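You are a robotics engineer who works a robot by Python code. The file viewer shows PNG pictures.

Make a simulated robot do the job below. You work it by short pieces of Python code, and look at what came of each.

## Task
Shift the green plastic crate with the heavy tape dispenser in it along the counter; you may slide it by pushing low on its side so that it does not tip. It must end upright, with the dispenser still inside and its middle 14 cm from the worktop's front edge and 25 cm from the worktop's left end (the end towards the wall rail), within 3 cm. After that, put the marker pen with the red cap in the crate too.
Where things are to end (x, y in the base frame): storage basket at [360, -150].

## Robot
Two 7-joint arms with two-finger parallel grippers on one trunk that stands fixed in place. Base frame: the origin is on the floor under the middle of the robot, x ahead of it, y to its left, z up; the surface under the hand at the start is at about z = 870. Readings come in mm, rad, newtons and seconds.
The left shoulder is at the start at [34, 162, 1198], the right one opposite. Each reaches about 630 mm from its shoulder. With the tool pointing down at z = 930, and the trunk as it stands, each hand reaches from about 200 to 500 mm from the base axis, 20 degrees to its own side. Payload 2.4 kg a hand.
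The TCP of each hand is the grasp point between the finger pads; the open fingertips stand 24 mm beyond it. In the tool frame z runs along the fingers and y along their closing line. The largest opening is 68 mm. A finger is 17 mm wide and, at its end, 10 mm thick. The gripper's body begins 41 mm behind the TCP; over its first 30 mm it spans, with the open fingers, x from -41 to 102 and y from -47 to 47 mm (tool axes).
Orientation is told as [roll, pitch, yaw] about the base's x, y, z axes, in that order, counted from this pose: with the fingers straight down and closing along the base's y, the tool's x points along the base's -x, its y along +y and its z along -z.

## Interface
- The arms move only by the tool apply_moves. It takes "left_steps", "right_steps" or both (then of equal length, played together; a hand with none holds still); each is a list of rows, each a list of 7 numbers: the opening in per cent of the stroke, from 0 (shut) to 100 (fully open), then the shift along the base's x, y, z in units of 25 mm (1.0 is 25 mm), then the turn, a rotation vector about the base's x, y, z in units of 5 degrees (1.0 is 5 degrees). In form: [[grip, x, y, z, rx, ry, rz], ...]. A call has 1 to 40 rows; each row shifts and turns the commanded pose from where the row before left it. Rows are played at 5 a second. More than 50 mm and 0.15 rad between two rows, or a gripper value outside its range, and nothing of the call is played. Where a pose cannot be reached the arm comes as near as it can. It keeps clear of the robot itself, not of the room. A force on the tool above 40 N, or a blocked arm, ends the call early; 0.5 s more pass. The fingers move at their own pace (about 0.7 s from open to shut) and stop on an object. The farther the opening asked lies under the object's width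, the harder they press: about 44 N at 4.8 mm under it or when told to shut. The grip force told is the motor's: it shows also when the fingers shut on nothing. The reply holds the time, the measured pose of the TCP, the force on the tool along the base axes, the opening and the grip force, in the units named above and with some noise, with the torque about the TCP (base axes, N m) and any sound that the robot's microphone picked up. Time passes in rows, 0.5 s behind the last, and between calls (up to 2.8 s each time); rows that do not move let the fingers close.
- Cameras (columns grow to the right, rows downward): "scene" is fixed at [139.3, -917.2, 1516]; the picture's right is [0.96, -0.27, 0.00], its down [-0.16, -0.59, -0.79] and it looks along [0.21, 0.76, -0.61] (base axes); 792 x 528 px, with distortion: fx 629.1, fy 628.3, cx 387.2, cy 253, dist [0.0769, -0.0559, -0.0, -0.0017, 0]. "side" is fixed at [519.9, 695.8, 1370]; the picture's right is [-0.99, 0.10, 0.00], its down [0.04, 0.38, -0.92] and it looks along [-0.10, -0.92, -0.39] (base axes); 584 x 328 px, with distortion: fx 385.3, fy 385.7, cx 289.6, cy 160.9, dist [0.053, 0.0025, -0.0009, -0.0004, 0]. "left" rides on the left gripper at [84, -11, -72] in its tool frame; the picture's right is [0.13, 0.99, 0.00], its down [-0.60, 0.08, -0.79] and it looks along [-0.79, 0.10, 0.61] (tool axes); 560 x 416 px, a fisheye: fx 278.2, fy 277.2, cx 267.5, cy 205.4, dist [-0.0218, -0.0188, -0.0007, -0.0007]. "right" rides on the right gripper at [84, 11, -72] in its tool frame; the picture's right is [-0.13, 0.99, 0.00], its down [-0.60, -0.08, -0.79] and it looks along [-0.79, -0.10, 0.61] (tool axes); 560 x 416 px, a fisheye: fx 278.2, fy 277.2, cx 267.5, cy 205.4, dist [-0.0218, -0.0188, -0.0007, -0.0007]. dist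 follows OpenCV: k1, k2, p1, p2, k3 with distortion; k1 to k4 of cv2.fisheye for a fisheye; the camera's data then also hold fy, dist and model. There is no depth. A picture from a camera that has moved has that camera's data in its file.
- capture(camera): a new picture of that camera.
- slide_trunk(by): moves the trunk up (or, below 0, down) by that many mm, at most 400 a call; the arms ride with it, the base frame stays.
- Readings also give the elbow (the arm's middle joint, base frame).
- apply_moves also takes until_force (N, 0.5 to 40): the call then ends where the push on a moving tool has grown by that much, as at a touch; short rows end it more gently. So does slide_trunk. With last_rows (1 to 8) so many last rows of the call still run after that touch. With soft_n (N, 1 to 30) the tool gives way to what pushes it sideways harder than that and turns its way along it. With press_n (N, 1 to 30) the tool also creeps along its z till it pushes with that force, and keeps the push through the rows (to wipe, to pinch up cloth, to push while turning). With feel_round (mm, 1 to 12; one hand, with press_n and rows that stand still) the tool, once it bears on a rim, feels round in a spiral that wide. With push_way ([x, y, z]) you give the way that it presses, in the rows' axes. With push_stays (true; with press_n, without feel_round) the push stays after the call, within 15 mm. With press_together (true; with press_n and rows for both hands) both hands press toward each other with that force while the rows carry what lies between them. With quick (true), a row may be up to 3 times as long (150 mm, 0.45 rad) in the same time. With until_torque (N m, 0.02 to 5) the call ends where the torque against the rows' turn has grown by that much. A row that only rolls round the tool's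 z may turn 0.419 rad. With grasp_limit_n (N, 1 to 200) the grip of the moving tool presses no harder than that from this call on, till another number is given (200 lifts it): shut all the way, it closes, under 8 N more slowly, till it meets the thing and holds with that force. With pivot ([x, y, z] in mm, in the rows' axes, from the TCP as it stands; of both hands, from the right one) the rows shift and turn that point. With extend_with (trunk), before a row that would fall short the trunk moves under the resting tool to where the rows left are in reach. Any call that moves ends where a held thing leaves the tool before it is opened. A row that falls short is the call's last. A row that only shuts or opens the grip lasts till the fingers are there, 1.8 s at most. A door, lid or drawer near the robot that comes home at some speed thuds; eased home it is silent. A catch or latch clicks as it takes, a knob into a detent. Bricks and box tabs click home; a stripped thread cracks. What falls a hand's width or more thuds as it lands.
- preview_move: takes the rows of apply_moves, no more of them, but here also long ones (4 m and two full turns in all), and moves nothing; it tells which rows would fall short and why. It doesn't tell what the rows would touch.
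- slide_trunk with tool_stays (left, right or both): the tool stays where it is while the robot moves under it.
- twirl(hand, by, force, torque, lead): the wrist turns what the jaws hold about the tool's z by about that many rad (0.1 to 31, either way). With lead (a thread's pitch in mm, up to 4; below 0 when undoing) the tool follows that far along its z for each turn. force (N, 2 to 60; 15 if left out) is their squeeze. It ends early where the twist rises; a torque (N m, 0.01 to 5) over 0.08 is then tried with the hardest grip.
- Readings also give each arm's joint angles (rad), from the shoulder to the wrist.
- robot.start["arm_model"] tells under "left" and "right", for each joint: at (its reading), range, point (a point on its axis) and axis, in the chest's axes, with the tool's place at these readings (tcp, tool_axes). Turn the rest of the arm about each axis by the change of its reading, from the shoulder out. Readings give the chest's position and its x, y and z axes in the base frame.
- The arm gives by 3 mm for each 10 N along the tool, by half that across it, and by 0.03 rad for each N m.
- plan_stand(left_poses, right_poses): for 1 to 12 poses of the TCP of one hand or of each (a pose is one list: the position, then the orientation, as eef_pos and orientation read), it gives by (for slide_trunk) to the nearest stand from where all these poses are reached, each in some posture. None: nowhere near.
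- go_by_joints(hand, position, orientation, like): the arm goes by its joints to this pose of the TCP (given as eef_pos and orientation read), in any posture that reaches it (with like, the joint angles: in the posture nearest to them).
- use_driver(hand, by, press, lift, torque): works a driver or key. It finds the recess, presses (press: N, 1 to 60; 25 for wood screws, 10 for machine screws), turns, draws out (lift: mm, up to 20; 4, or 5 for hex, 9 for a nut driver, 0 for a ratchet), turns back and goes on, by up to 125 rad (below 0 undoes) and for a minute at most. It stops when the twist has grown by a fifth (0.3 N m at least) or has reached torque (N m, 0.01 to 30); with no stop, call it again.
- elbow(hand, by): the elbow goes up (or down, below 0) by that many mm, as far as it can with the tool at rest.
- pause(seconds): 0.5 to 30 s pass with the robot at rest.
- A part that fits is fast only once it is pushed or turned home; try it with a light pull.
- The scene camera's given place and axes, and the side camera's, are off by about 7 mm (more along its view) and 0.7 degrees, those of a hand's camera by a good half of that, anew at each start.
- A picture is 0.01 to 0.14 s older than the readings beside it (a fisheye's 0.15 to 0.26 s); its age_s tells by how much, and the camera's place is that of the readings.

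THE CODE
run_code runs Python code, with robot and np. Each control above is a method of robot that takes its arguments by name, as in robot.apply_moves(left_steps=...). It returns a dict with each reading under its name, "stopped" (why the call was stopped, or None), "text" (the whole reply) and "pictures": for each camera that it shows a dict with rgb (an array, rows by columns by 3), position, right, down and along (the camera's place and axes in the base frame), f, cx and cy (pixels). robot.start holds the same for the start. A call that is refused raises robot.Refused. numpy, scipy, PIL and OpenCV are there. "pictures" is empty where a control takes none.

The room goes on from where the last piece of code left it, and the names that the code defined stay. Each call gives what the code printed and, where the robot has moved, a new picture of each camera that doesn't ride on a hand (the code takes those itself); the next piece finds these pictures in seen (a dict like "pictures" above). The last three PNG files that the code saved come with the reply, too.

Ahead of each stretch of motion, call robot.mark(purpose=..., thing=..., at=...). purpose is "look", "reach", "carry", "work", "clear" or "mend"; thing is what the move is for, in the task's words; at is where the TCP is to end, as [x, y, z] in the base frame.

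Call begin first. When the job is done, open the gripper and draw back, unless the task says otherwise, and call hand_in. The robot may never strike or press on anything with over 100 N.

Request:
begin()

```text
The code runs in /workdir/runs/start0.
t: 0.0
left_eef_pos: [325.5, -36.5, 1278.9]
left_orientation: [0.0, 0.0, 0.001]
left_contact_force: [0.0, 0.7, -0.3]
left_moment: [0.03, 0.0, 0.01]
left_gripper_width: 68.3
left_grasp_force: 0.1
left_joint angles: [2.25, 0.009, -1.393, 1.031, 2.053, -2.009, 1.19]
left_elbow: [225.4, 138.7, 1339.7]
right_eef_pos: [322.0, -307.9, 1227.9]
right_orientation: [0.0, 0.0, 0.0]
right_contact_force: [0.4, -0.5, 0.1]
right_moment: [-0.01, 0.04, -0.03]
right_gripper_width: 67.9
right_grasp_force: 0.1
right_joint angles: [-0.222, 2.271, 0.483, 1.494, -0.909, 1.712, -2.897]
right_elbow: [99.6, -338.0, 1349.4]
trunk travel left (down, up): [-411.0, 438.0]
chest position: [19.6, -2.0, 1197.7]
chest axes: [[0.998, 0.0001, -0.0628], [0.0, 1.0, 0.0021], [0.0628, -0.0021, 0.998]]
at 0 s; pictures: scene, side
```

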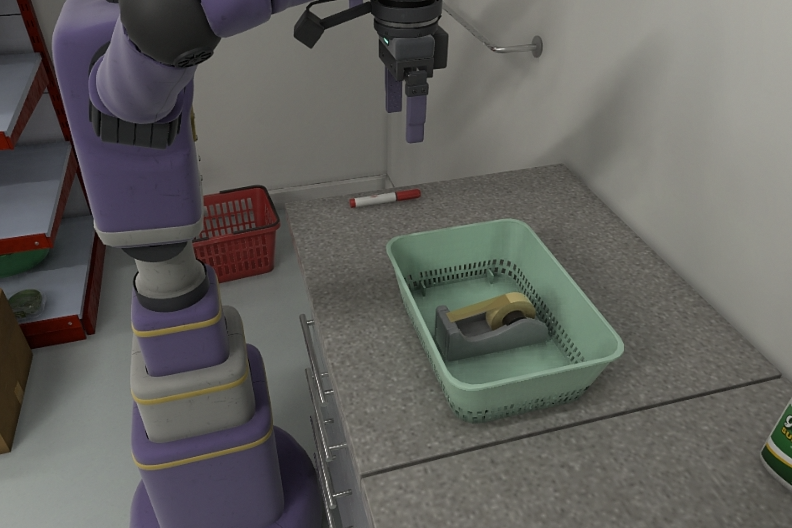

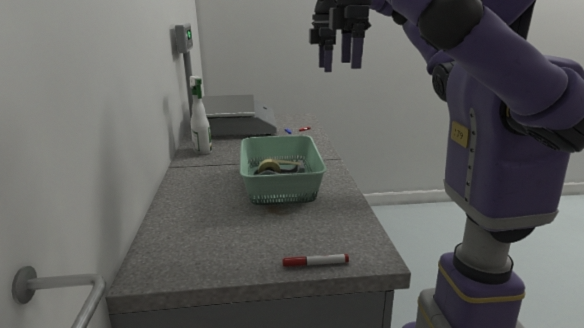

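```python
from PIL import Image
import cv2
print(robot.start.keys())
P={}
for c in ['scene','side','left','right']:
    r=robot.capture(camera=c)
    p=r['pictures'][c]; P[c]=p
    print(c,{k:v for k,v in p.items() if k!='rgb'})
def save(p,name,s=2,crop=None):
    im=Image.fromarray(p['rgb'])
    if crop: im=im.crop(crop)
    im=im.resize((int(im.width*s),int(im.height*s)),Image.LANCZOS); im.save(name)
save(P['scene'],'scene.png',2); save(P['left'],'left.png',2); save(P['right'],'right.png',2)
print(robot.start['arm_model'])
```

```text
dict_keys(['stopped', 'text', 't', 'left_eef_pos', 'left_orientation', 'left_contact_force', 'left_moment', 'left_gripper_width', 'left_grasp_force', 'left_joint angles', 'left_elbow', 'right_eef_pos', 'right_orientation', 'right_contact_force', 'right_moment', 'right_gripper_width', 'right_grasp_force', 'right_joint angles', 'right_elbow', 'trunk travel left (down, up)', 'chest position', 'chest axes', 'pictures', 'arm_model'])
scene {'position': array([ 139.3, -917.2, 1516. ]), 'right': array([ 0.9637, -0.2669,  0.    ]), 'down': array([-0.1633, -0.5897, -0.7909]), 'along': array([ 0.2111,  0.7622, -0.6119]), 'f': 629.1, 'cx': 387.2, 'cy': 253.0, 'fy': 628.3, 'dist': array([ 0.0769, -0.0559, -0.    , -0.0017,  0.    ]), 'model': 'radial', 'age_s': 0.083}
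side {'position': array([ 519.9,  695.8, 1370. ]), 'right': array([-0.9946,  0.1036,  0.    ]), 'down': array([ 0.0399,  0.3835, -0.9227]), 'along': array([-0.0956, -0.9177, -0.3856]), 'f': 385.3, 'cx': 289.6, 'cy': 160.9, 'fy': 385.7, 'dist': array([ 0.053 ,  0.0025, -0.0009, -0.0004,  0.    ]), 'model': 'radial', 'age_s': 0.073}
left {'position': array([ 242.2,  -48.6, 1349.7]), 'right': array([-0.1302,  0.9915, -0.001 ]), 'down': array([0.6043, 0.0801, 0.7927]), 'along': array([ 0.7861,  0.1026, -0.6096]), 'f': 278.2, 'cx': 267.5, 'cy': 205.4, 'fy': 277.2, 'dist': array([-0.0218, -0.0188, -0.0007, -0.0007]), 'model': 'fisheye', 'age_s': 0.187}
right {'position': array([ 238.4, -297.5, 1300.7]), 'right': array([1.282e-01, 9.917e-01, 7.000e-04]), 'down': array([ 0.6045, -0.0787,  0.7927]), 'along': array([ 0.7862, -0.1012, -0.6095]), 'f': 278.2, 'cx': 267.5, 'cy': 205.4, 'fy': 277.2, 'dist': array([-0.0218, -0.0188, -0.0007, -0.0007]), 'model': 'fisheye', 'age_s': 0.231}
{'left': {'at': [2.25043, 0.00838, -1.39295, 1.03149, 2.05338, -2.00852, 1.19049], 'range': [[-1.15192, 2.96706], [-0.40143, 2.56563], [-2.56563, 2.56563], [0.03491, 2.51327], [-2.86234, 2.86234], [-2.00713, 2.00713], [-3.00197, 3.00197]], 'point': [[14.9, 103.6, -0.1], [14.9, 164.8, -0.2], [70.5, 165.4, 45.1], [197.5, 141.3, 154.7], [238.1, 95.4, 198.6], [284.3, -30.6, 265.9], [288.0, -30.8, 211.0]], 'axis': [[-0.0001, -1.0, 0.0021], [-0.6318, 0.0017, 0.7751], [-0.7751, -0.0096, -0.6317], [0.623, -0.1785, -0.7616], [-0.3076, 0.8393, -0.4483], [-0.9262, -0.372, -0.0611], [-0.0671, 0.0032, 0.9977]], 'slides': [False, False, False, False, False, False, False], 'tcp': [295.4, -31.1, 100.3], 'tool_axes': [[-0.9977, -0.001, -0.0671], [-0.0007, 1.0, -0.0033], [0.0671, -0.0032, -0.9977]]}, 'right': {'at': [-0.22183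, 2.27015, 0.48346, 1.4947, -0.90984, 1.71182, -2.89707], 'range': [[-1.15192, 2.96706], [-0.40143, 2.56563], [-2.56563, 2.56563], [0.03491, 2.51327], [-2.86234, 2.86234], [-2.00713, 2.00713], [-3.00197, 3.00197]], 'point': [[14.8, -98.6, 0.3], [14.8, -159.7, 0.4], [24.8, -214.5, 45.7], [72.7, -334.6, 155.3], [141.5, -338.2, 185.8], [284.0, -302.1, 216.2], [287.7, -302.3, 161.4]], 'axis': [[-0.0001, -1.0, 0.0021], [-0.9764, 0.0006, 0.2158], [0.1388, -0.764, 0.6302], [-0.3076, 0.5716, 0.7607], [0.9492, 0.2405, 0.2031], [-0.2416, 0.9702, -0.0196], [0.0664, -0.0037, -0.9978]], 'slides': [False, False, False, False, False, False, False], 'tcp': [295.1, -302.7, 50.6], 'tool_axes': [[-0.9978, -0.0002, -0.0664], [0.0, 1.0, -0.0037], [0.0664, -0.0037, -0.9978]]}}
at 0 s; pictures: scene.png, left.png, right.png
```

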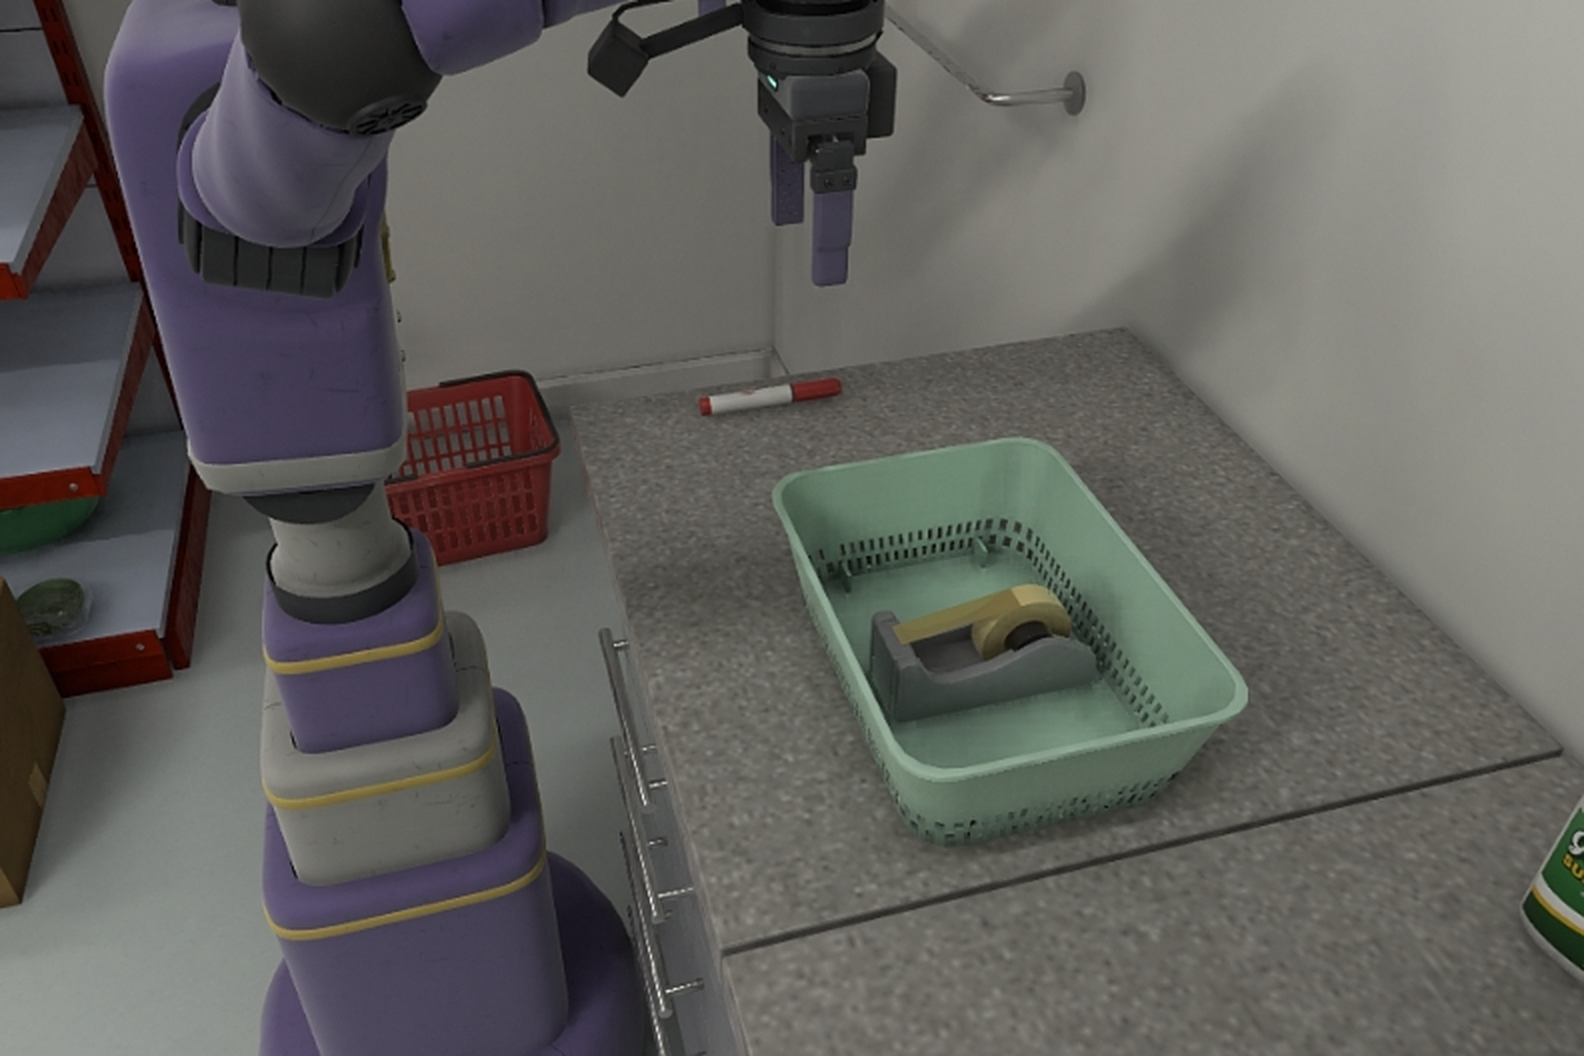

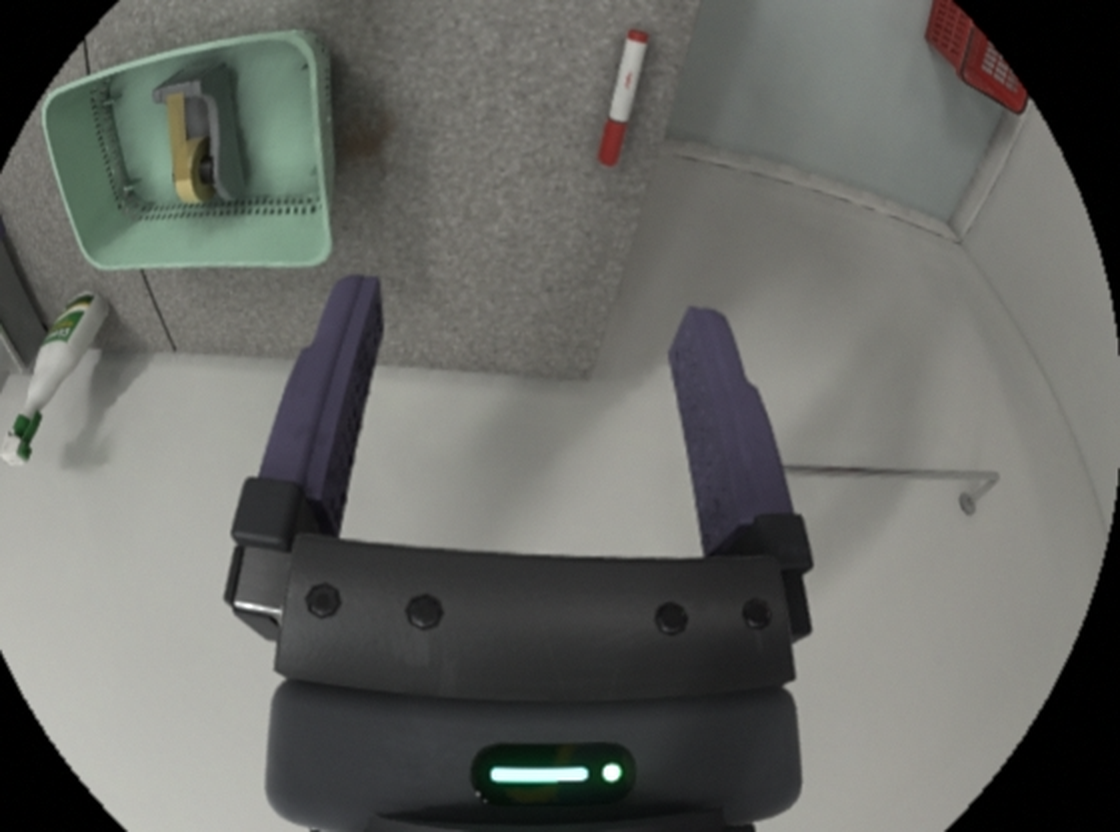

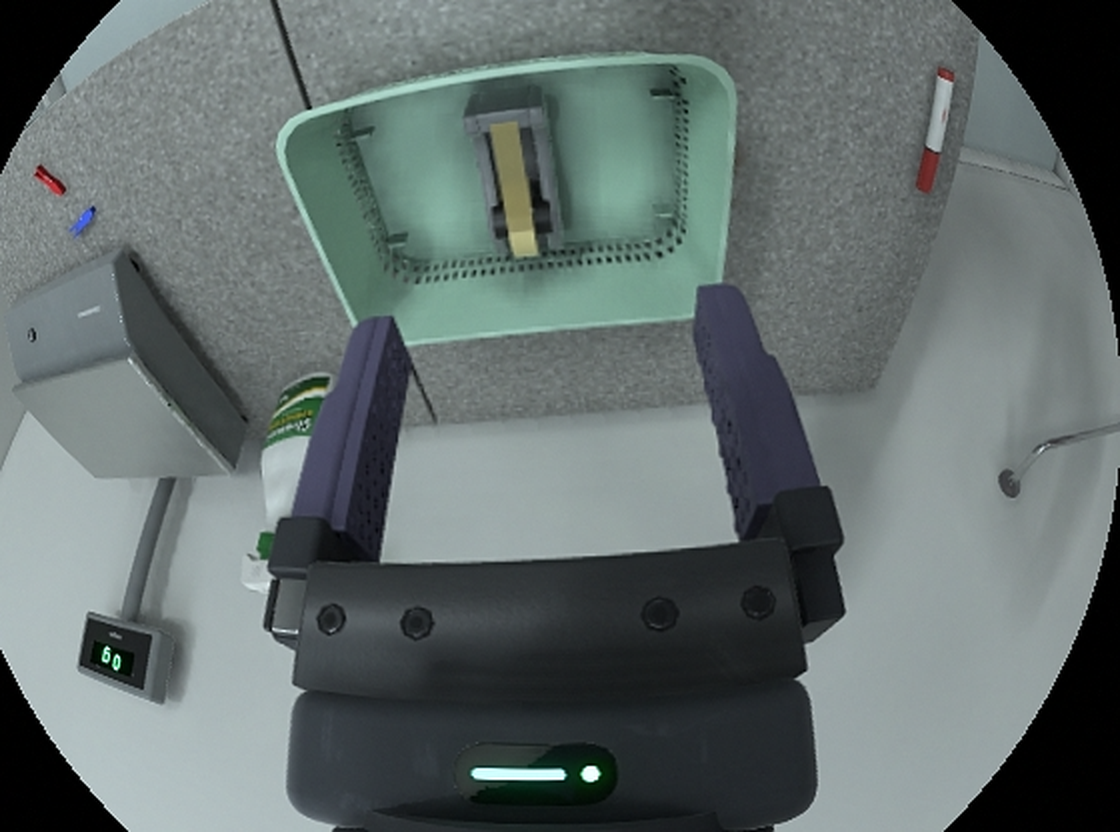

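```python
def Kmat(p): return np.array([[p['f'],0,p['cx']],[0,p['fy'],p['cy']],[0,0,1.]])
def Rm(p): return np.stack([p['right'],p['down'],p['along']],1)
def ray(p,uv):
    pt=np.array(uv,float).reshape(1,1,2)
    if p['model']=='fisheye': n=cv2.fisheye.undistortPoints(pt,Kmat(p),np.array(p['dist'],float))
    else: n=cv2.undistortPoints(pt,Kmat(p),np.array(p['dist'],float))
    d=Rm(p)@np.array([n[0,0,0],n[0,0,1],1.]); return d/np.linalg.norm(d)
def onz(p,uv,z):
    d=ray(p,uv); o=np.array(p['position']); return o+d*(z-o[2])/d[2]
def proj(p,X):
    X=np.array(X,float).reshape(-1,3); Xc=(X-p['position'])@Rm(p)
    if p['model']=='fisheye': uv,_=cv2.fisheye.projectPoints(Xc.reshape(-1,1,3),np.zeros(3),np.zeros(3),Kmat(p),np.array(p['dist'],float))
    else: uv,_=cv2.projectPoints(Xc.reshape(-1,1,3),np.zeros(3),np.zeros(3),Kmat(p),np.array(p['dist'],float))
    return uv.reshape(-1,2)
def tri(obs):
    A=np.zeros((3,3));b=np.zeros(3)
    for p,uv in obs:
        d=ray(p,uv);M=np.eye(3)-np.outer(d,d);A+=M;b+=M@p['position']
    X=np.linalg.solve(A,b)
    return X.round(1),[ (proj(p,X)[0]-uv).round(1) for p,uv in obs]
save(P['side'],'side.png',4,(90,80,430,328))
save(P['scene'],'scene.png',4,(270,150,660,440))
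save(P['left'],'left.png',4,(0,0,380,230))
```

```text
at 0 s; pictures: side.png, scene.png, left.png
```

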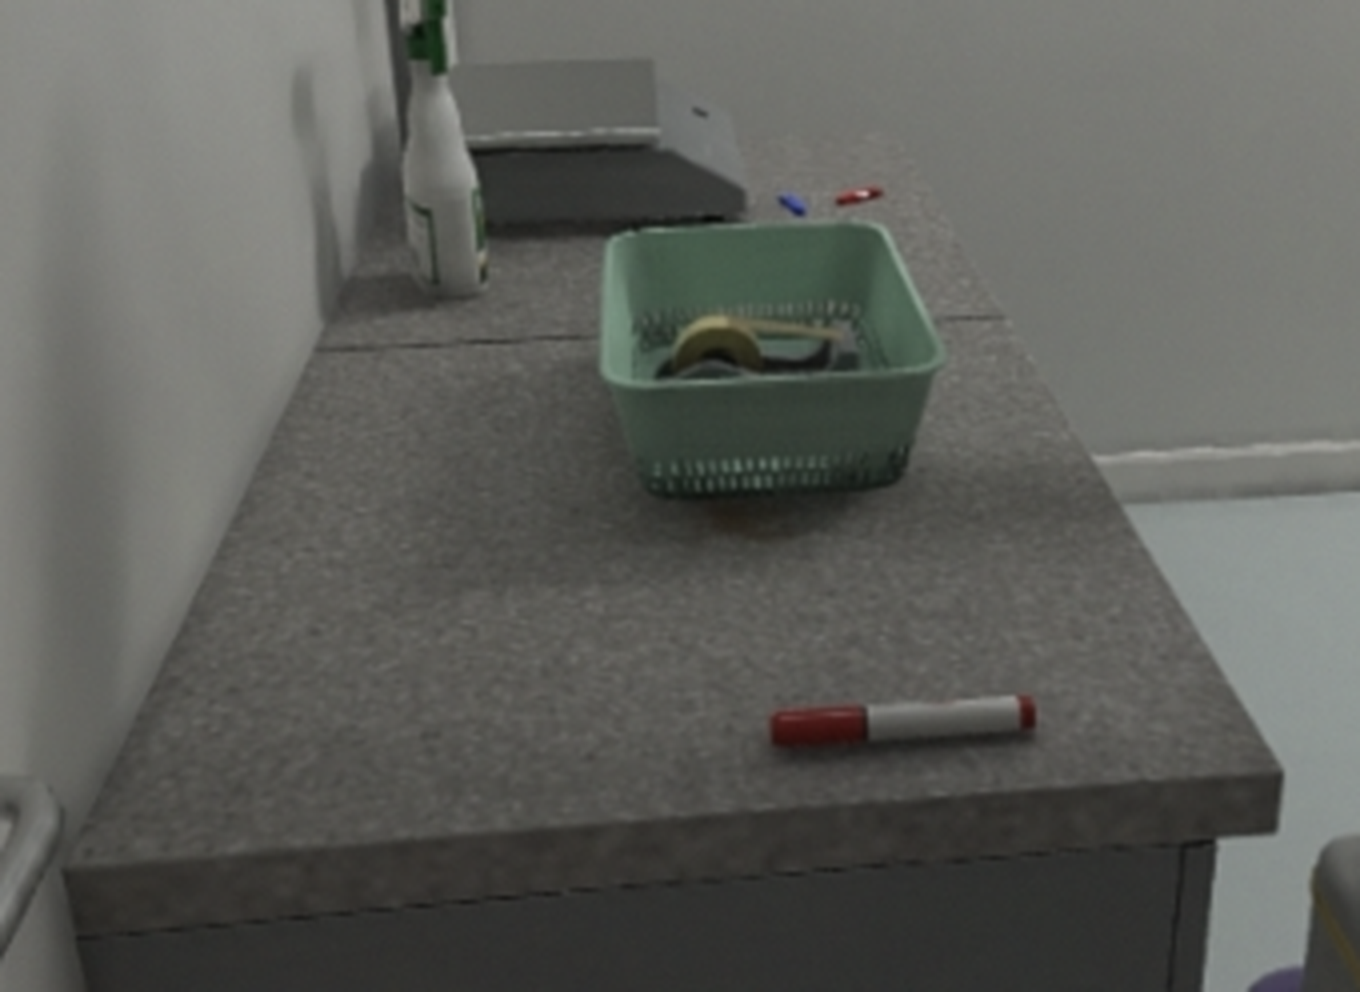

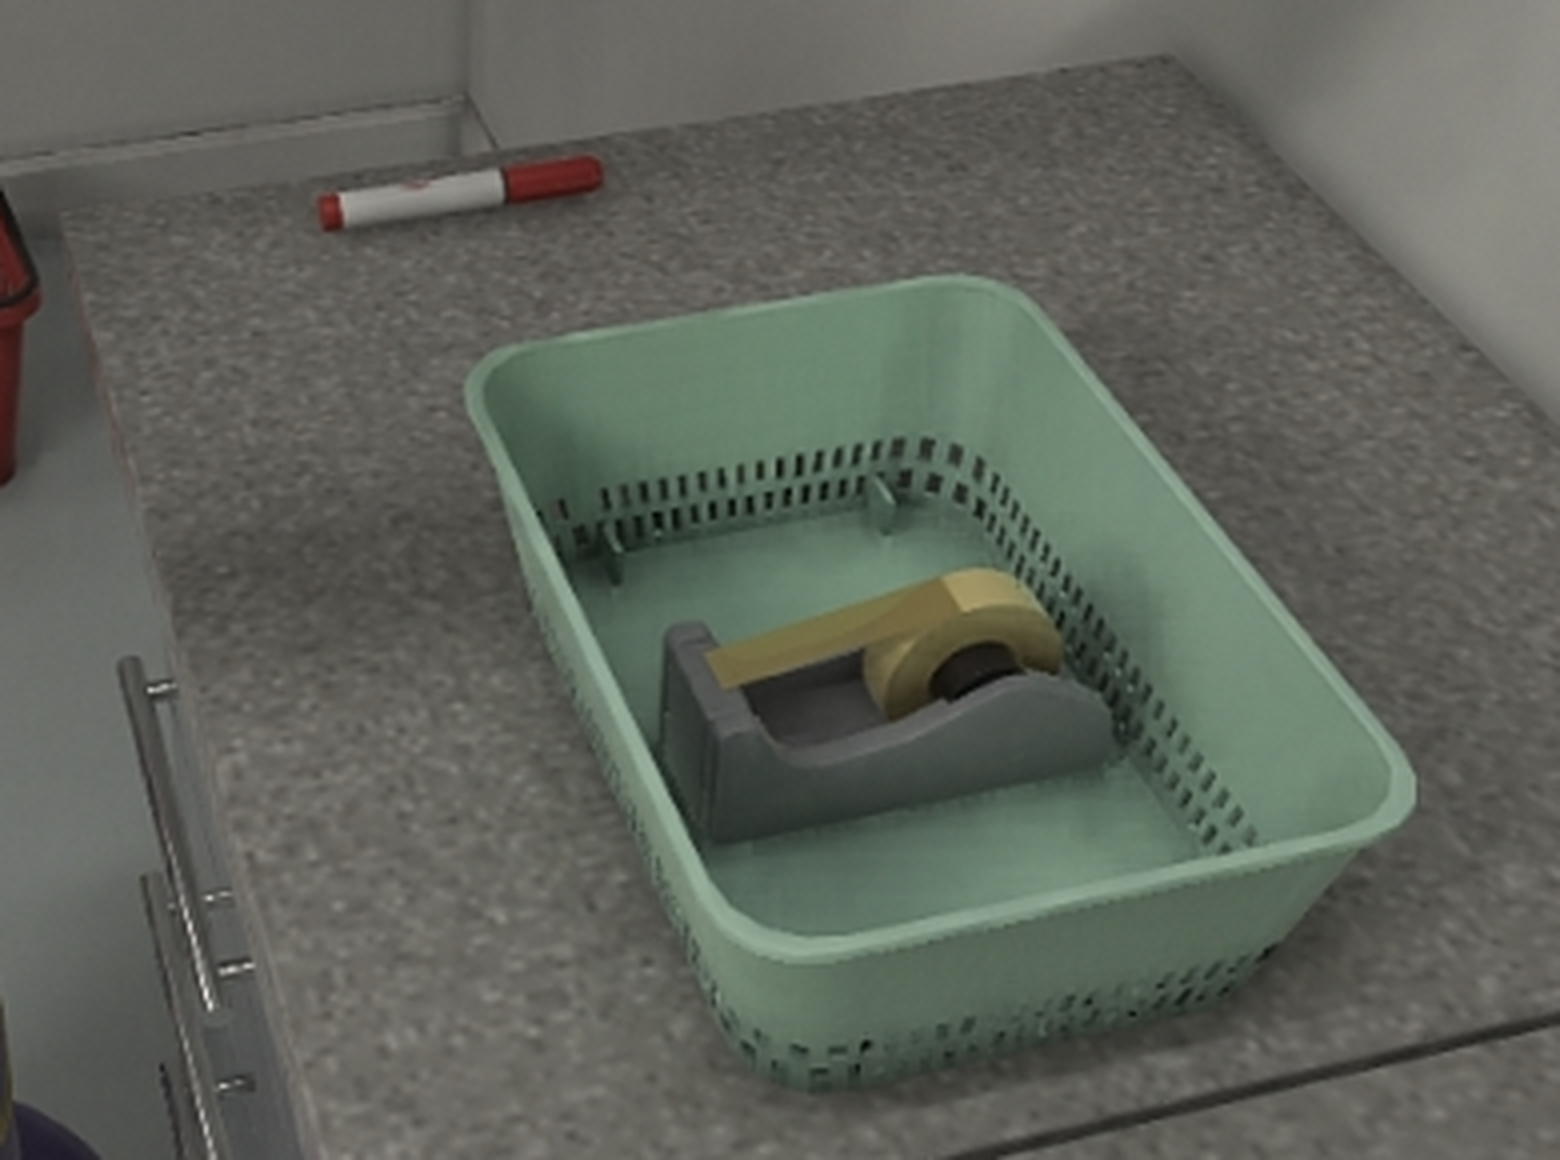

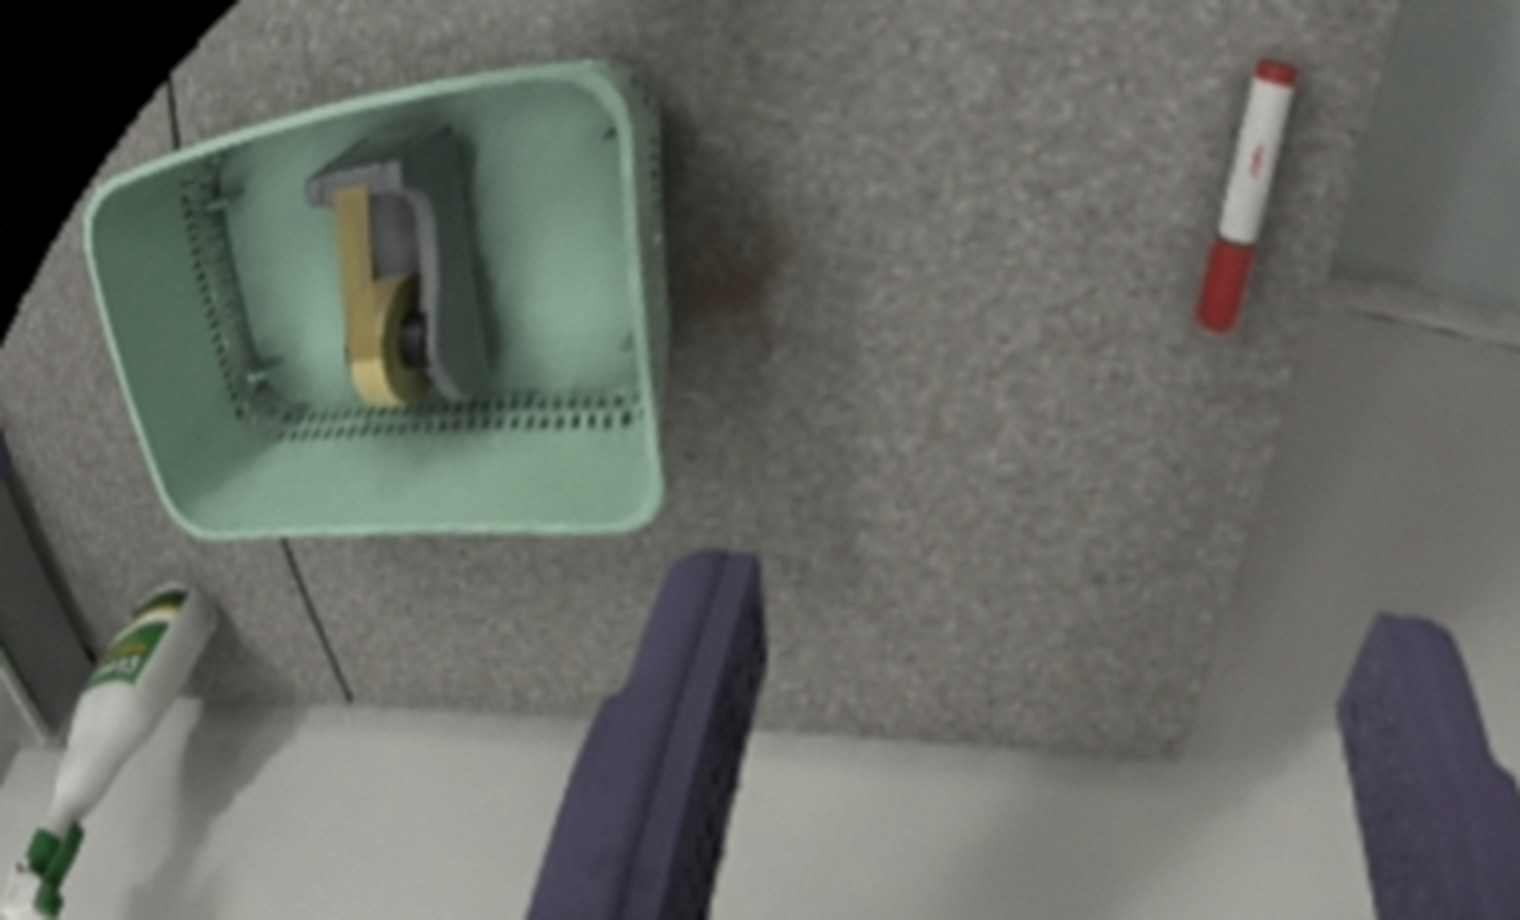

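```python
sc=lambda u,v:np.array([270+u/4-.5,150+v/4-.5])
sd=lambda u,v:np.array([90+u/4-.5,80+v/4-.5])
lf=lambda u,v:np.array([u/4-.5,v/4-.5])
h2=lambda u,v:np.array([u/2-.5,v/2-.5])
S,D,L,R=P['scene'],P['side'],P['left'],P['right']
print('back-left corner',tri([(S,sc(1172,55)),(D,sd(63,870)),(L,lf(1180,760)),(R,h2(874,388))]))
print('front-left corner',tri([(S,sc(60,213)),(D,sd(1282,769))]))
print('seam back',tri([(S,h2(1561,751)),(D,sd(316,351)),(L,lf(351,702)),(R,h2(437,423))]))
print('seam front',tri([(S,h2(723,952)),(D,sd(1005,317))]))
print('cap tip',tri([(S,sc(603,172)),(D,sd(770,729)),(L,lf(1215,330)),(R,h2(924,191))]))
print('pen end',tri([(S,sc(320,214)),(D,sd(1035,712)),(L,lf(1278,62)),(R,h2(946,70))]))
print('cap joint',tri([(S,sc(504,186)),(D,sd(866,723)),(L,lf(1237,241)),(R,h2(933,151))]))
for nm,p,pts in [('S',S,[sc(1172,55),sc(60,213),h2(1561,751),h2(723,952)]),('D',D,[sd(63,870),sd(1282,769),sd(316,351),sd(1005,317)]),('L',L,[lf(1180,760),lf(1400,5),lf(351,702)]),('R',R,[h2(874,388),h2(978,40),h2(437,423),h2(272,0)])]:
    print(nm,[onz(p,u,870).round(0) for u in pts])
save(R,'right.png',4,(120,0,500,230))
```

```text
back-left corner (array([796.7,  98.1, 863.9]), [array([-0.5, -1.9]), array([-0.1,  0. ]), array([0.3, 1.8]), array([-1.6, -2.5])])
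front-left corner (array([217.3,  93.2, 866.4]), [array([-1. , -0.2]), array([-1. ,  0.1])])
seam back (array([ 794.7, -503.3,  866.4]), [array([-0.4,  0.4]), array([-0.4, -1.6]), array([1.5, 1.2]), array([-1.1, -2.5])])
seam front (array([ 220.6, -503.4,  866.6]), [array([-1.8,  0. ]), array([-0.6,  0. ])])
cap tip (array([470.8,  49.8, 877.7]), [array([-0.8, -2.3]), array([-1.3, -0.3]), array([0.9, 1.2]), array([-2.4, -3. ])])
pen end (array([333.2,  49.6, 876.8]), [array([-0.6, -1.8]), array([-1.3, -0.1]), array([0.8, 1.5]), array([-1.9, -3. ])])
cap joint (array([422.5,  49.9, 877.7]), [array([-0.5, -2.1]), array([-1.8, -0.3]), array([0.8, 1.1]), array([-1.9, -3.5])])
S [array([788.,  81., 870.]), array([219.,  86., 870.]), array([ 792., -505.,  870.]), array([ 222., -506.,  870.])]
D [array([793., 105., 870.]), array([217.,  97., 870.]), array([ 789., -482.,  870.]), array([ 221., -495.,  870.])]
L [array([783.,  94., 870.]), array([291.,  94., 870.]), array([ 786., -504.,  870.])]
R [array([801., 103., 870.]), array([294., 101., 870.]), array([ 801., -502.,  870.]), array([ 251., -503.,  870.])]
at 0 s; pictures: right.png
```

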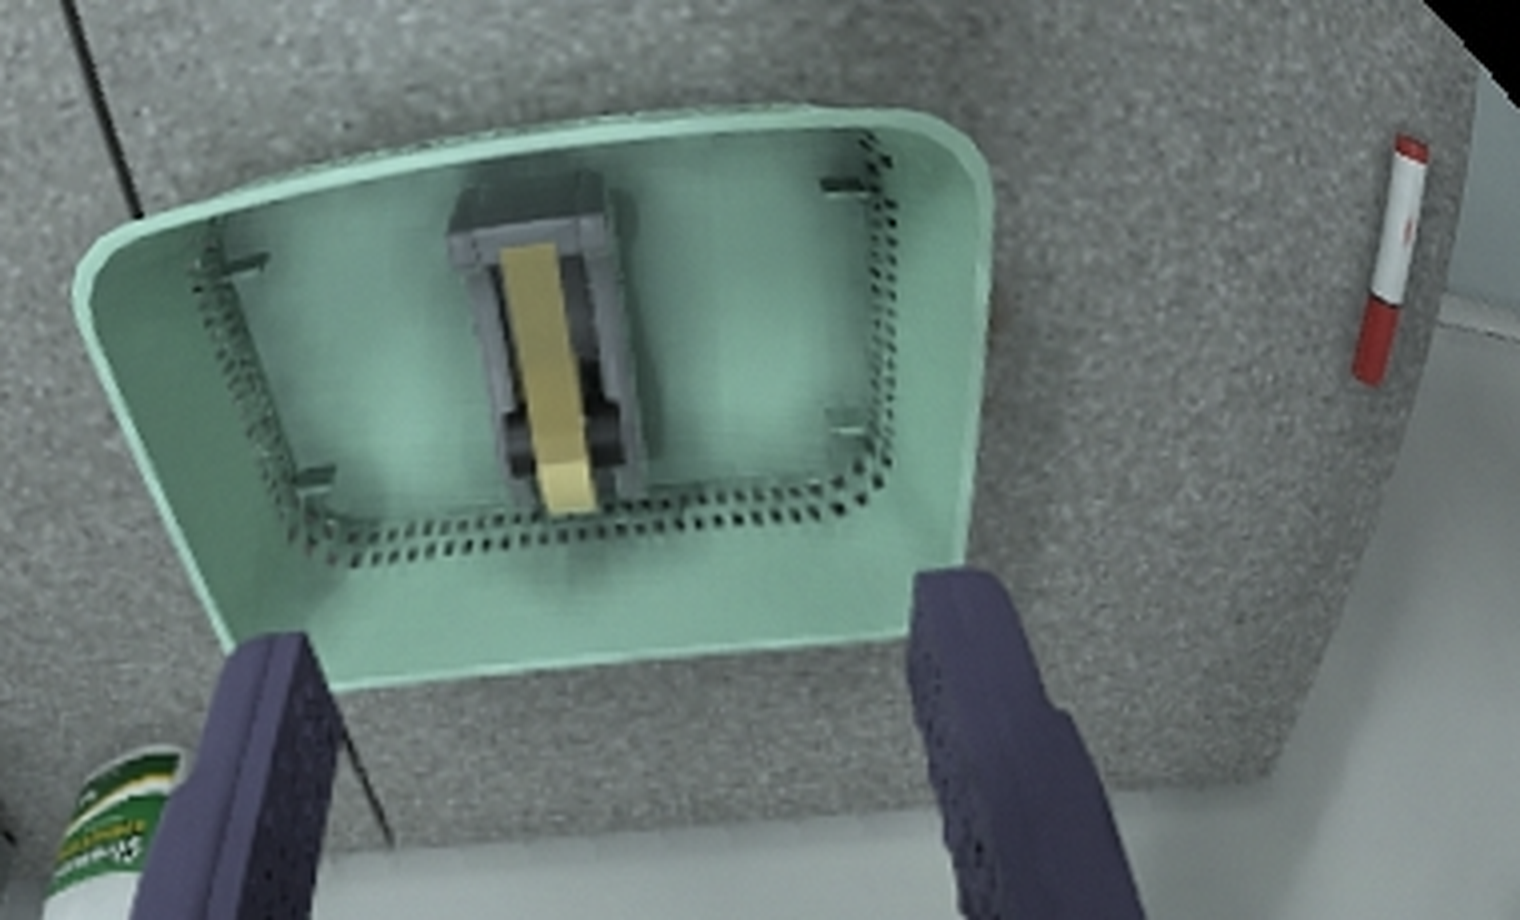

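```python
from scipy.optimize import least_squares
from scipy.spatial.transform import Rotation as Rot
rt=lambda u,v:np.array([120+u/4-.5,v/4-.5])
pts={
'bl':{'S':sc(1172,55),'D':sd(63,870),'L':lf(1180,760),'R':rt(1270,776)},
'fl':{'S':sc(60,213),'D':sd(1282,769)},
'sb':{'S':h2(1561,751),'D':sd(316,351),'L':lf(351,702),'R':rt(393,845)},
'sf':{'S':h2(723,952),'D':sd(1005,317)},
'tip':{'S':sc(603,172),'D':sd(770,729),'L':lf(1215,330),'R':rt(1367,384)},
'end':{'S':sc(320,214),'D':sd(1035,712),'L':lf(1278,62),'R':rt(1413,139)},
'joint':{'S':sc(504,186),'D':sd(866,723),'L':lf(1237,241),'R':rt(1385,302)},
'rib1':{'S':sc(617,583),'R':rt(822,183)},
'rib2':{'S':sc(887,533),'R':rt(828,412)},
'tape1':{'S':sc(705,655),'R':rt(555,244),'L':lf(368,184)},
'tape2':{'S':sc(722,689),'R':rt(500,250),'L':lf(333,190)},
'tape3':{'S':sc(942,577),'R':rt(586,462),'L':lf(385,358)},
'tape4':{'S':sc(965,610),'R':rt(538,464),'L':lf(351,360)},
}
cams={'S':S,'D':D,'L':L,'R':R}
def adj(p,x):
    q=dict(p); M=Rot.from_rotvec(x[3:]).as_matrix()@Rm(p)
    q['position']=p['position']+x[:3]; q['right'],q['down'],q['along']=M.T; return q
keys=list(pts)
X0=np.concatenate([np.zeros(24)]+[tri([(cams[c],u) for c,u in pts[k].items()])[0] for k in keys])
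def res(x):
    r=[];C={}
    for i,c in enumerate('SDLR'):
        C[c]=adj(cams[c],x[6*i:6*i+6]); s=1 if c in 'SD' else .55
        r+=list(x[6*i:6*i+3]/(5*s))+list(x[6*i+3:6*i+6]/(0.008*s))
    X=dict(zip(keys,x[24:].reshape(-1,3)))
    for k in keys:
        for c,u in pts[k].items(): r+=list((proj(C[c],X[k])[0]-u)/0.6)
    for k in ['fl','sb','sf']: r.append((X[k][2]-X['bl'][2])/.5)
    return np.array(r)
sol=least_squares(res,X0,x_scale=np.array(([1]*3+[.002]*3)*4+[1]*(3*len(keys))))
print(sol.cost, sol.x[:24].reshape(4,6).round(4))
for k,X in zip(keys,sol.x[24:].reshape(-1,3)): print(k,X.round(1))
dx={c:sol.x[6*i:6*i+6] for i,c in enumerate('SDLR')}
C={c:adj(cams[c],dx[c]) for c in 'SDLR'}
rim={'S':[sc(*u) for u in [(465,392),(490,353),(600,327),(800,295),(950,275),(1020,290),(1100,383),(1250,560),(1400,745),(1417,795),(1390,828),(1200,874),(1000,924),(830,960),(740,945),(690,890),(600,690),(520,510)]],
'D':[sd(*u) for u in [(600,365),(602,270),(612,236),(700,226),(860,220),(885,229),(915,290),(945,355),(920,374),(780,381),(640,388)]],
'L':[lf(*u) for u in [(84,235),(100,188),(200,145),(400,88),(570,62),(625,95),(640,250),(663,480),(640,528),(400,534),(210,541),(170,515),(120,380)]],
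'R':[rt(*u) for u in [(72,295),(100,238),(300,175),(600,123),(900,110),(970,140),(993,210),(980,420),(800,647),(400,686),(200,600),(130,450)]]}
def sdf(Q,m):
    cx,cy,yaw,a,b,r=m[:6]
    c,s=np.cos(yaw),np.sin(yaw); d=Q[:,:2]-[cx,cy]
    l=np.abs(np.stack([c*d[:,0]+s*d[:,1],-s*d[:,0]+c*d[:,1]],1))-[a-r,b-r]
    return np.linalg.norm(np.maximum(l,0),axis=1)+np.minimum(l.max(1),0)-r
def rr(m): return np.concatenate([sdf(np.array([onz(C[c],u,m[6]) for u in rim[c]]),m) for c in rim])
f=least_squares(rr,[430,-330,0,110,150,30,970]);print(f.x.round(3),np.std(f.fun))
rimM=f.x
for u in [(745,1060),(790,1088),(850,1088),(1000,1052),(1200,1005),(1240,988)]: print('S bot',onz(C['S'],sc(*u),868).round(0))
for u in [(650,492),(680,499),(780,494),(880,488),(903,478)]: print('D bot',onz(C['D'],sd(*u),868).round(0))
print('stain',onz(C['L'],lf(730,285),868),onz(C['L'],lf(785,250),868),onz(C['D'],sd(750,525),868))
print('bottle',onz(C['D'],sd(450,295),868),onz(C['S'],h2(1530,930),868),'scale',onz(C['D'],sd(745,220),868),'red',onz(C['D'],sd(860,196),872),onz(C['R'],h2(50,180),872))
```

```text
13.001965840243146 [[-1.6001e+00 -6.8430e-01 -3.5645e+00  9.6000e-03 -4.7000e-03  0.0000e+00]
 [ 1.3922e+00 -1.6072e+00 -1.3635e+00 -5.7000e-03 -5.0000e-03 -1.3000e-03]
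 [ 1.5537e+00  1.2403e+00  2.3204e+00  3.7000e-03 -7.2000e-03  2.9000e-03]
 [-1.4908e+00 -5.4730e-01 -8.2960e-01 -4.0000e-04  5.0000e-04  6.0000e-04]]
bl [796.1  99.7 872.4]
fl [221.1  96.3 872.6]
sb [ 794.1 -499.5  872.5]
sf [ 223.3 -501.6  872.4]
tip [472.4  51.1 883.1]
end [334.8  50.6 881.8]
joint [423.9  51.1 882.8]
rib1 [ 388.5 -227.6  876.7]
rib2 [ 500.3 -226.9  876.3]
tape1 [ 384.4 -330.1  931.4]
tape2 [ 383.4 -349.   933.1]
tape3 [ 469.7 -329.7  946.3]
tape4 [ 468.9 -348.3  947. ]
[ 4.44606e+02 -3.39570e+02  3.00000e-03  1.13000e+02  1.53628e+02
  3.16340e+01  9.67745e+02] 1.0648471327086833
S bot [ 359. -447.  868.]
S bot [ 369. -460.  868.]
S bot [ 387. -465.  868.]
S bot [ 438. -465.  868.]
S bot [ 508. -464.  868.]
S bot [ 524. -461.  868.]
D bot [ 529. -233.  868.]
D bot [ 509. -221.  868.]
D bot [ 442. -220.  868.]
D bot [ 373. -221.  868.]
D bot [ 355. -233.  868.]
stain [ 477.57964079 -178.81153508  868.        ] [ 457.87614458 -151.60109579  868.        ] [ 464.71758214 -181.11155808  868.        ]
bottle [ 700.99751754 -623.46700797  868.        ] [ 679.91029408 -605.61151179  868.        ] scale [ 423.22177338 -803.40688661  868.        ] red [ 296.99768158 -856.55851915  872.        ] [ 304.66421207 -844.70267894  872.        ]
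at 0 s; pictures: none, as the robot has not moved
```

```python
R0=np.diag([-1.,1,-1])
def rpy(Rt): return Rot.from_matrix(Rt@R0.T).as_euler('xyz')
def Rof(o): return Rot.from_euler('xyz',o).as_matrix()@R0
def toolR(z,y):
    z=np.array(z,float);z/=np.linalg.norm(z);y=np.array(y,float);y-=z*(y@z);y/=np.linalg.norm(y)
    return np.stack([np.cross(y,z),y,z],1)
for pos,z,y in [((444,-490,915),(0,1,-1),(-1,0,0)),((490,-490,915),(0,1,-1),(-1,0,0)),((490,-490,915),(0,1,-1),(1,0,0)),((444,-490,915),(1,1,-1),(-1,1,0)),((480,-490,910),(1,.5,-.5),(-1,1,0)),((560,-340,920),(-1,0,-1),(0,1,0)),((560,-150,920),(-.6,0,-1),(0,1,0)),((600,-160,920),(0,0,-1),(0,1,0)),((700,-160,920),(0,0,-1),(0,1,0)),((520,-160,920),(0,0,-1),(0,1,0)),((392,-240,920),(0,0,-1),(0,1,0))]:
    r=robot.plan_stand(right_poses=[list(pos)+list(rpy(toolR(z,y)))])
    print(pos,z,y,r['text'])
```

```text
(444, -490, 915) (0, 1, -1) (-1, 0, 0) by: None
(490, -490, 915) (0, 1, -1) (-1, 0, 0) by: None
(490, -490, 915) (0, 1, -1) (1, 0, 0) by: None
(444, -490, 915) (1, 1, -1) (-1, 1, 0) by: None
(480, -490, 910) (1, 0.5, -0.5) (-1, 1, 0) by: None
(560, -340, 920) (-1, 0, -1) (0, 1, 0) by: None
(560, -150, 920) (-0.6, 0, -1) (0, 1, 0) by: None
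(600, -160, 920) (0, 0, -1) (0, 1, 0) by: None
(700, -160, 920) (0, 0, -1) (0, 1, 0) by: None
(520, -160, 920) (0, 0, -1) (0, 1, 0) by: None
(392, -240, 920) (0, 0, -1) (0, 1, 0) by: -100.0
at 0 s; pictures: scene, side
```

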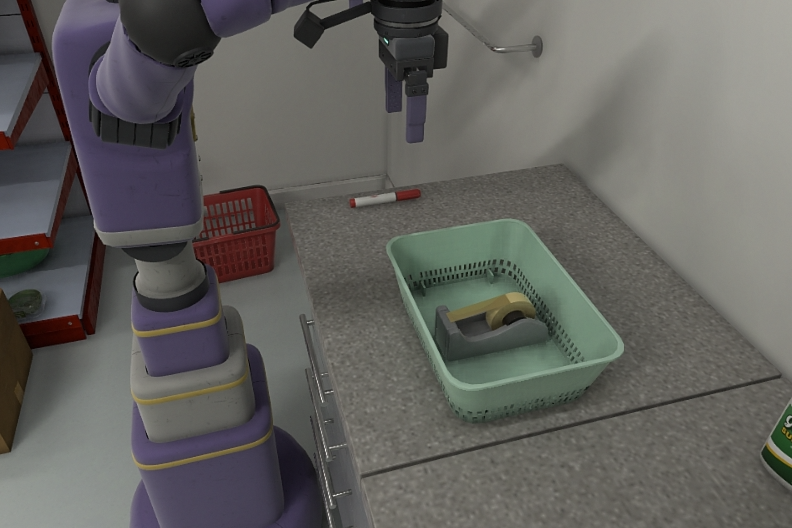

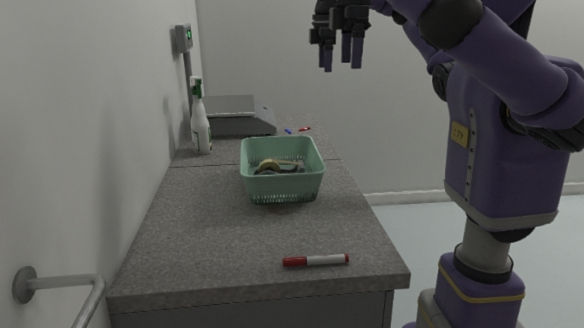

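```python
tcpR=np.array(robot.start['right_eef_pos'])
for nm,u,y in [('cam a',(587,68),-297),('cam b',(610,22),-297),('cam c',(648,55),-308),('cam d',(622,96),-308),('tip L',(813,284),-352),('tip R',(846,283),-352),('rail L',(792,160),-345),('rail R',(866,152),-345),('box R',(894,133),-325),('flange L',(744,20),-308),('flange R',(884,15),-308)]:
    d=ray(C['S'],h2(*u));o=C['S']['position'];X=o+d*(y-o[1])/d[1];print(nm,((X-tcpR)@R0).round(0))
print('rib2 top',tri([(C['S'],sc(893,500)),(C['R'],rt(828,432))]),tri([(C['S'],sc(876,476)),(C['R'],rt(865,430))]))
print('rib1 top',tri([(C['S'],sc(620,552)),(C['R'],rt(826,194))]),tri([(C['S'],sc(605,525)),(C['R'],rt(868,194))]))
print('disp top front-left',tri([(C['S'],sc(668,628)),(C['R'],rt(607,215))]))
print('disp base',[onz(C['R'],rt(*u),876).round(0) for u in [(603,175),(470,180),(648,470)]],onz(C['S'],sc(712,843),876).round(0))
Zc=871
u=np.array([360-rimM[0],-150-rimM[1],0]);Lp=np.linalg.norm(u);u/=Lp;print(u,Lp)
a=np.radians(25)
Rp=Rot.from_rotvec(np.cross([0,0,-1],u)*a).as_matrix()@R0;print(Rp.round(3),rpy(Rp))
Rg=Rot.from_rotvec([-np.radians(10),0,0]).as_matrix()@R0;print(Rg.round(3))
rp=[[396,-245,925]+list(rpy(Rp)),[305,-38,925]+list(rpy(Rp)),[396,-260,1020]+list(rpy(Rp)),[310,-70,1030]+list(rpy(Rp))]
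lp=[[412,55,898]+list(rpy(Rg)),[412,80,1030]+list(rpy(Rg)),[372,-72,1030,0,0,0],[372,-72,902,0,0,0]]
print(robot.plan_stand(left_poses=lp,right_poses=rp)['text'])
save(S,'scene.png',6,(280,0,470,160)); save(D,'side.png',8,(295,0,400,85))
```

```text
cam a [106.  11. -83.]
cam b [  94.   11. -103.]
cam c [ 78.  -0. -90.]
cam d [ 92.  -0. -72.]
tip L [  7. -44.  19.]
tip R [-11. -44.  20.]
rail L [ 17. -37. -46.]
rail R [-22. -37. -46.]
box R [-43. -17. -46.]
flange L [  31.   -0. -103.]
flange R [ -41.   -0. -100.]
rib2 top (array([ 499. , -230. ,  895.5]), [array([-0.3,  0.2]), array([0.1, 0.3])]) (array([ 499. , -213.7,  895. ]), [array([-0.2,  0.2]), array([0. , 0.2])])
rib1 top (array([ 388.1, -228.9,  893.1]), [array([-0.4,  0.2]), array([0. , 0.4])]) (array([ 387.7, -212.9,  893.9]), [array([-0.1,  0. ]), array([0. , 0.1])])
disp top front-left (array([ 377.3, -310.8,  928.1]), [array([-0.3,  0.1]), array([0. , 0.3])])
disp base [array([ 379., -312.,  876.]), array([ 373., -363.,  876.]), array([ 525., -309.,  876.])] [ 378. -364.  876.]
[-0.40755473  0.91318078  0.        ] 207.5935450020865
[[-0.984  0.035 -0.172]
 [-0.035  0.922  0.386]
 [ 0.172  0.386 -0.906]] [0.40256769 0.17310327 0.03540597]
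[[-1.     0.     0.   ]
 [ 0.     0.985 -0.174]
 [ 0.    -0.174 -0.985]]
by: -100.0
at 0 s; pictures: scene, side, scene.png, side.png
```

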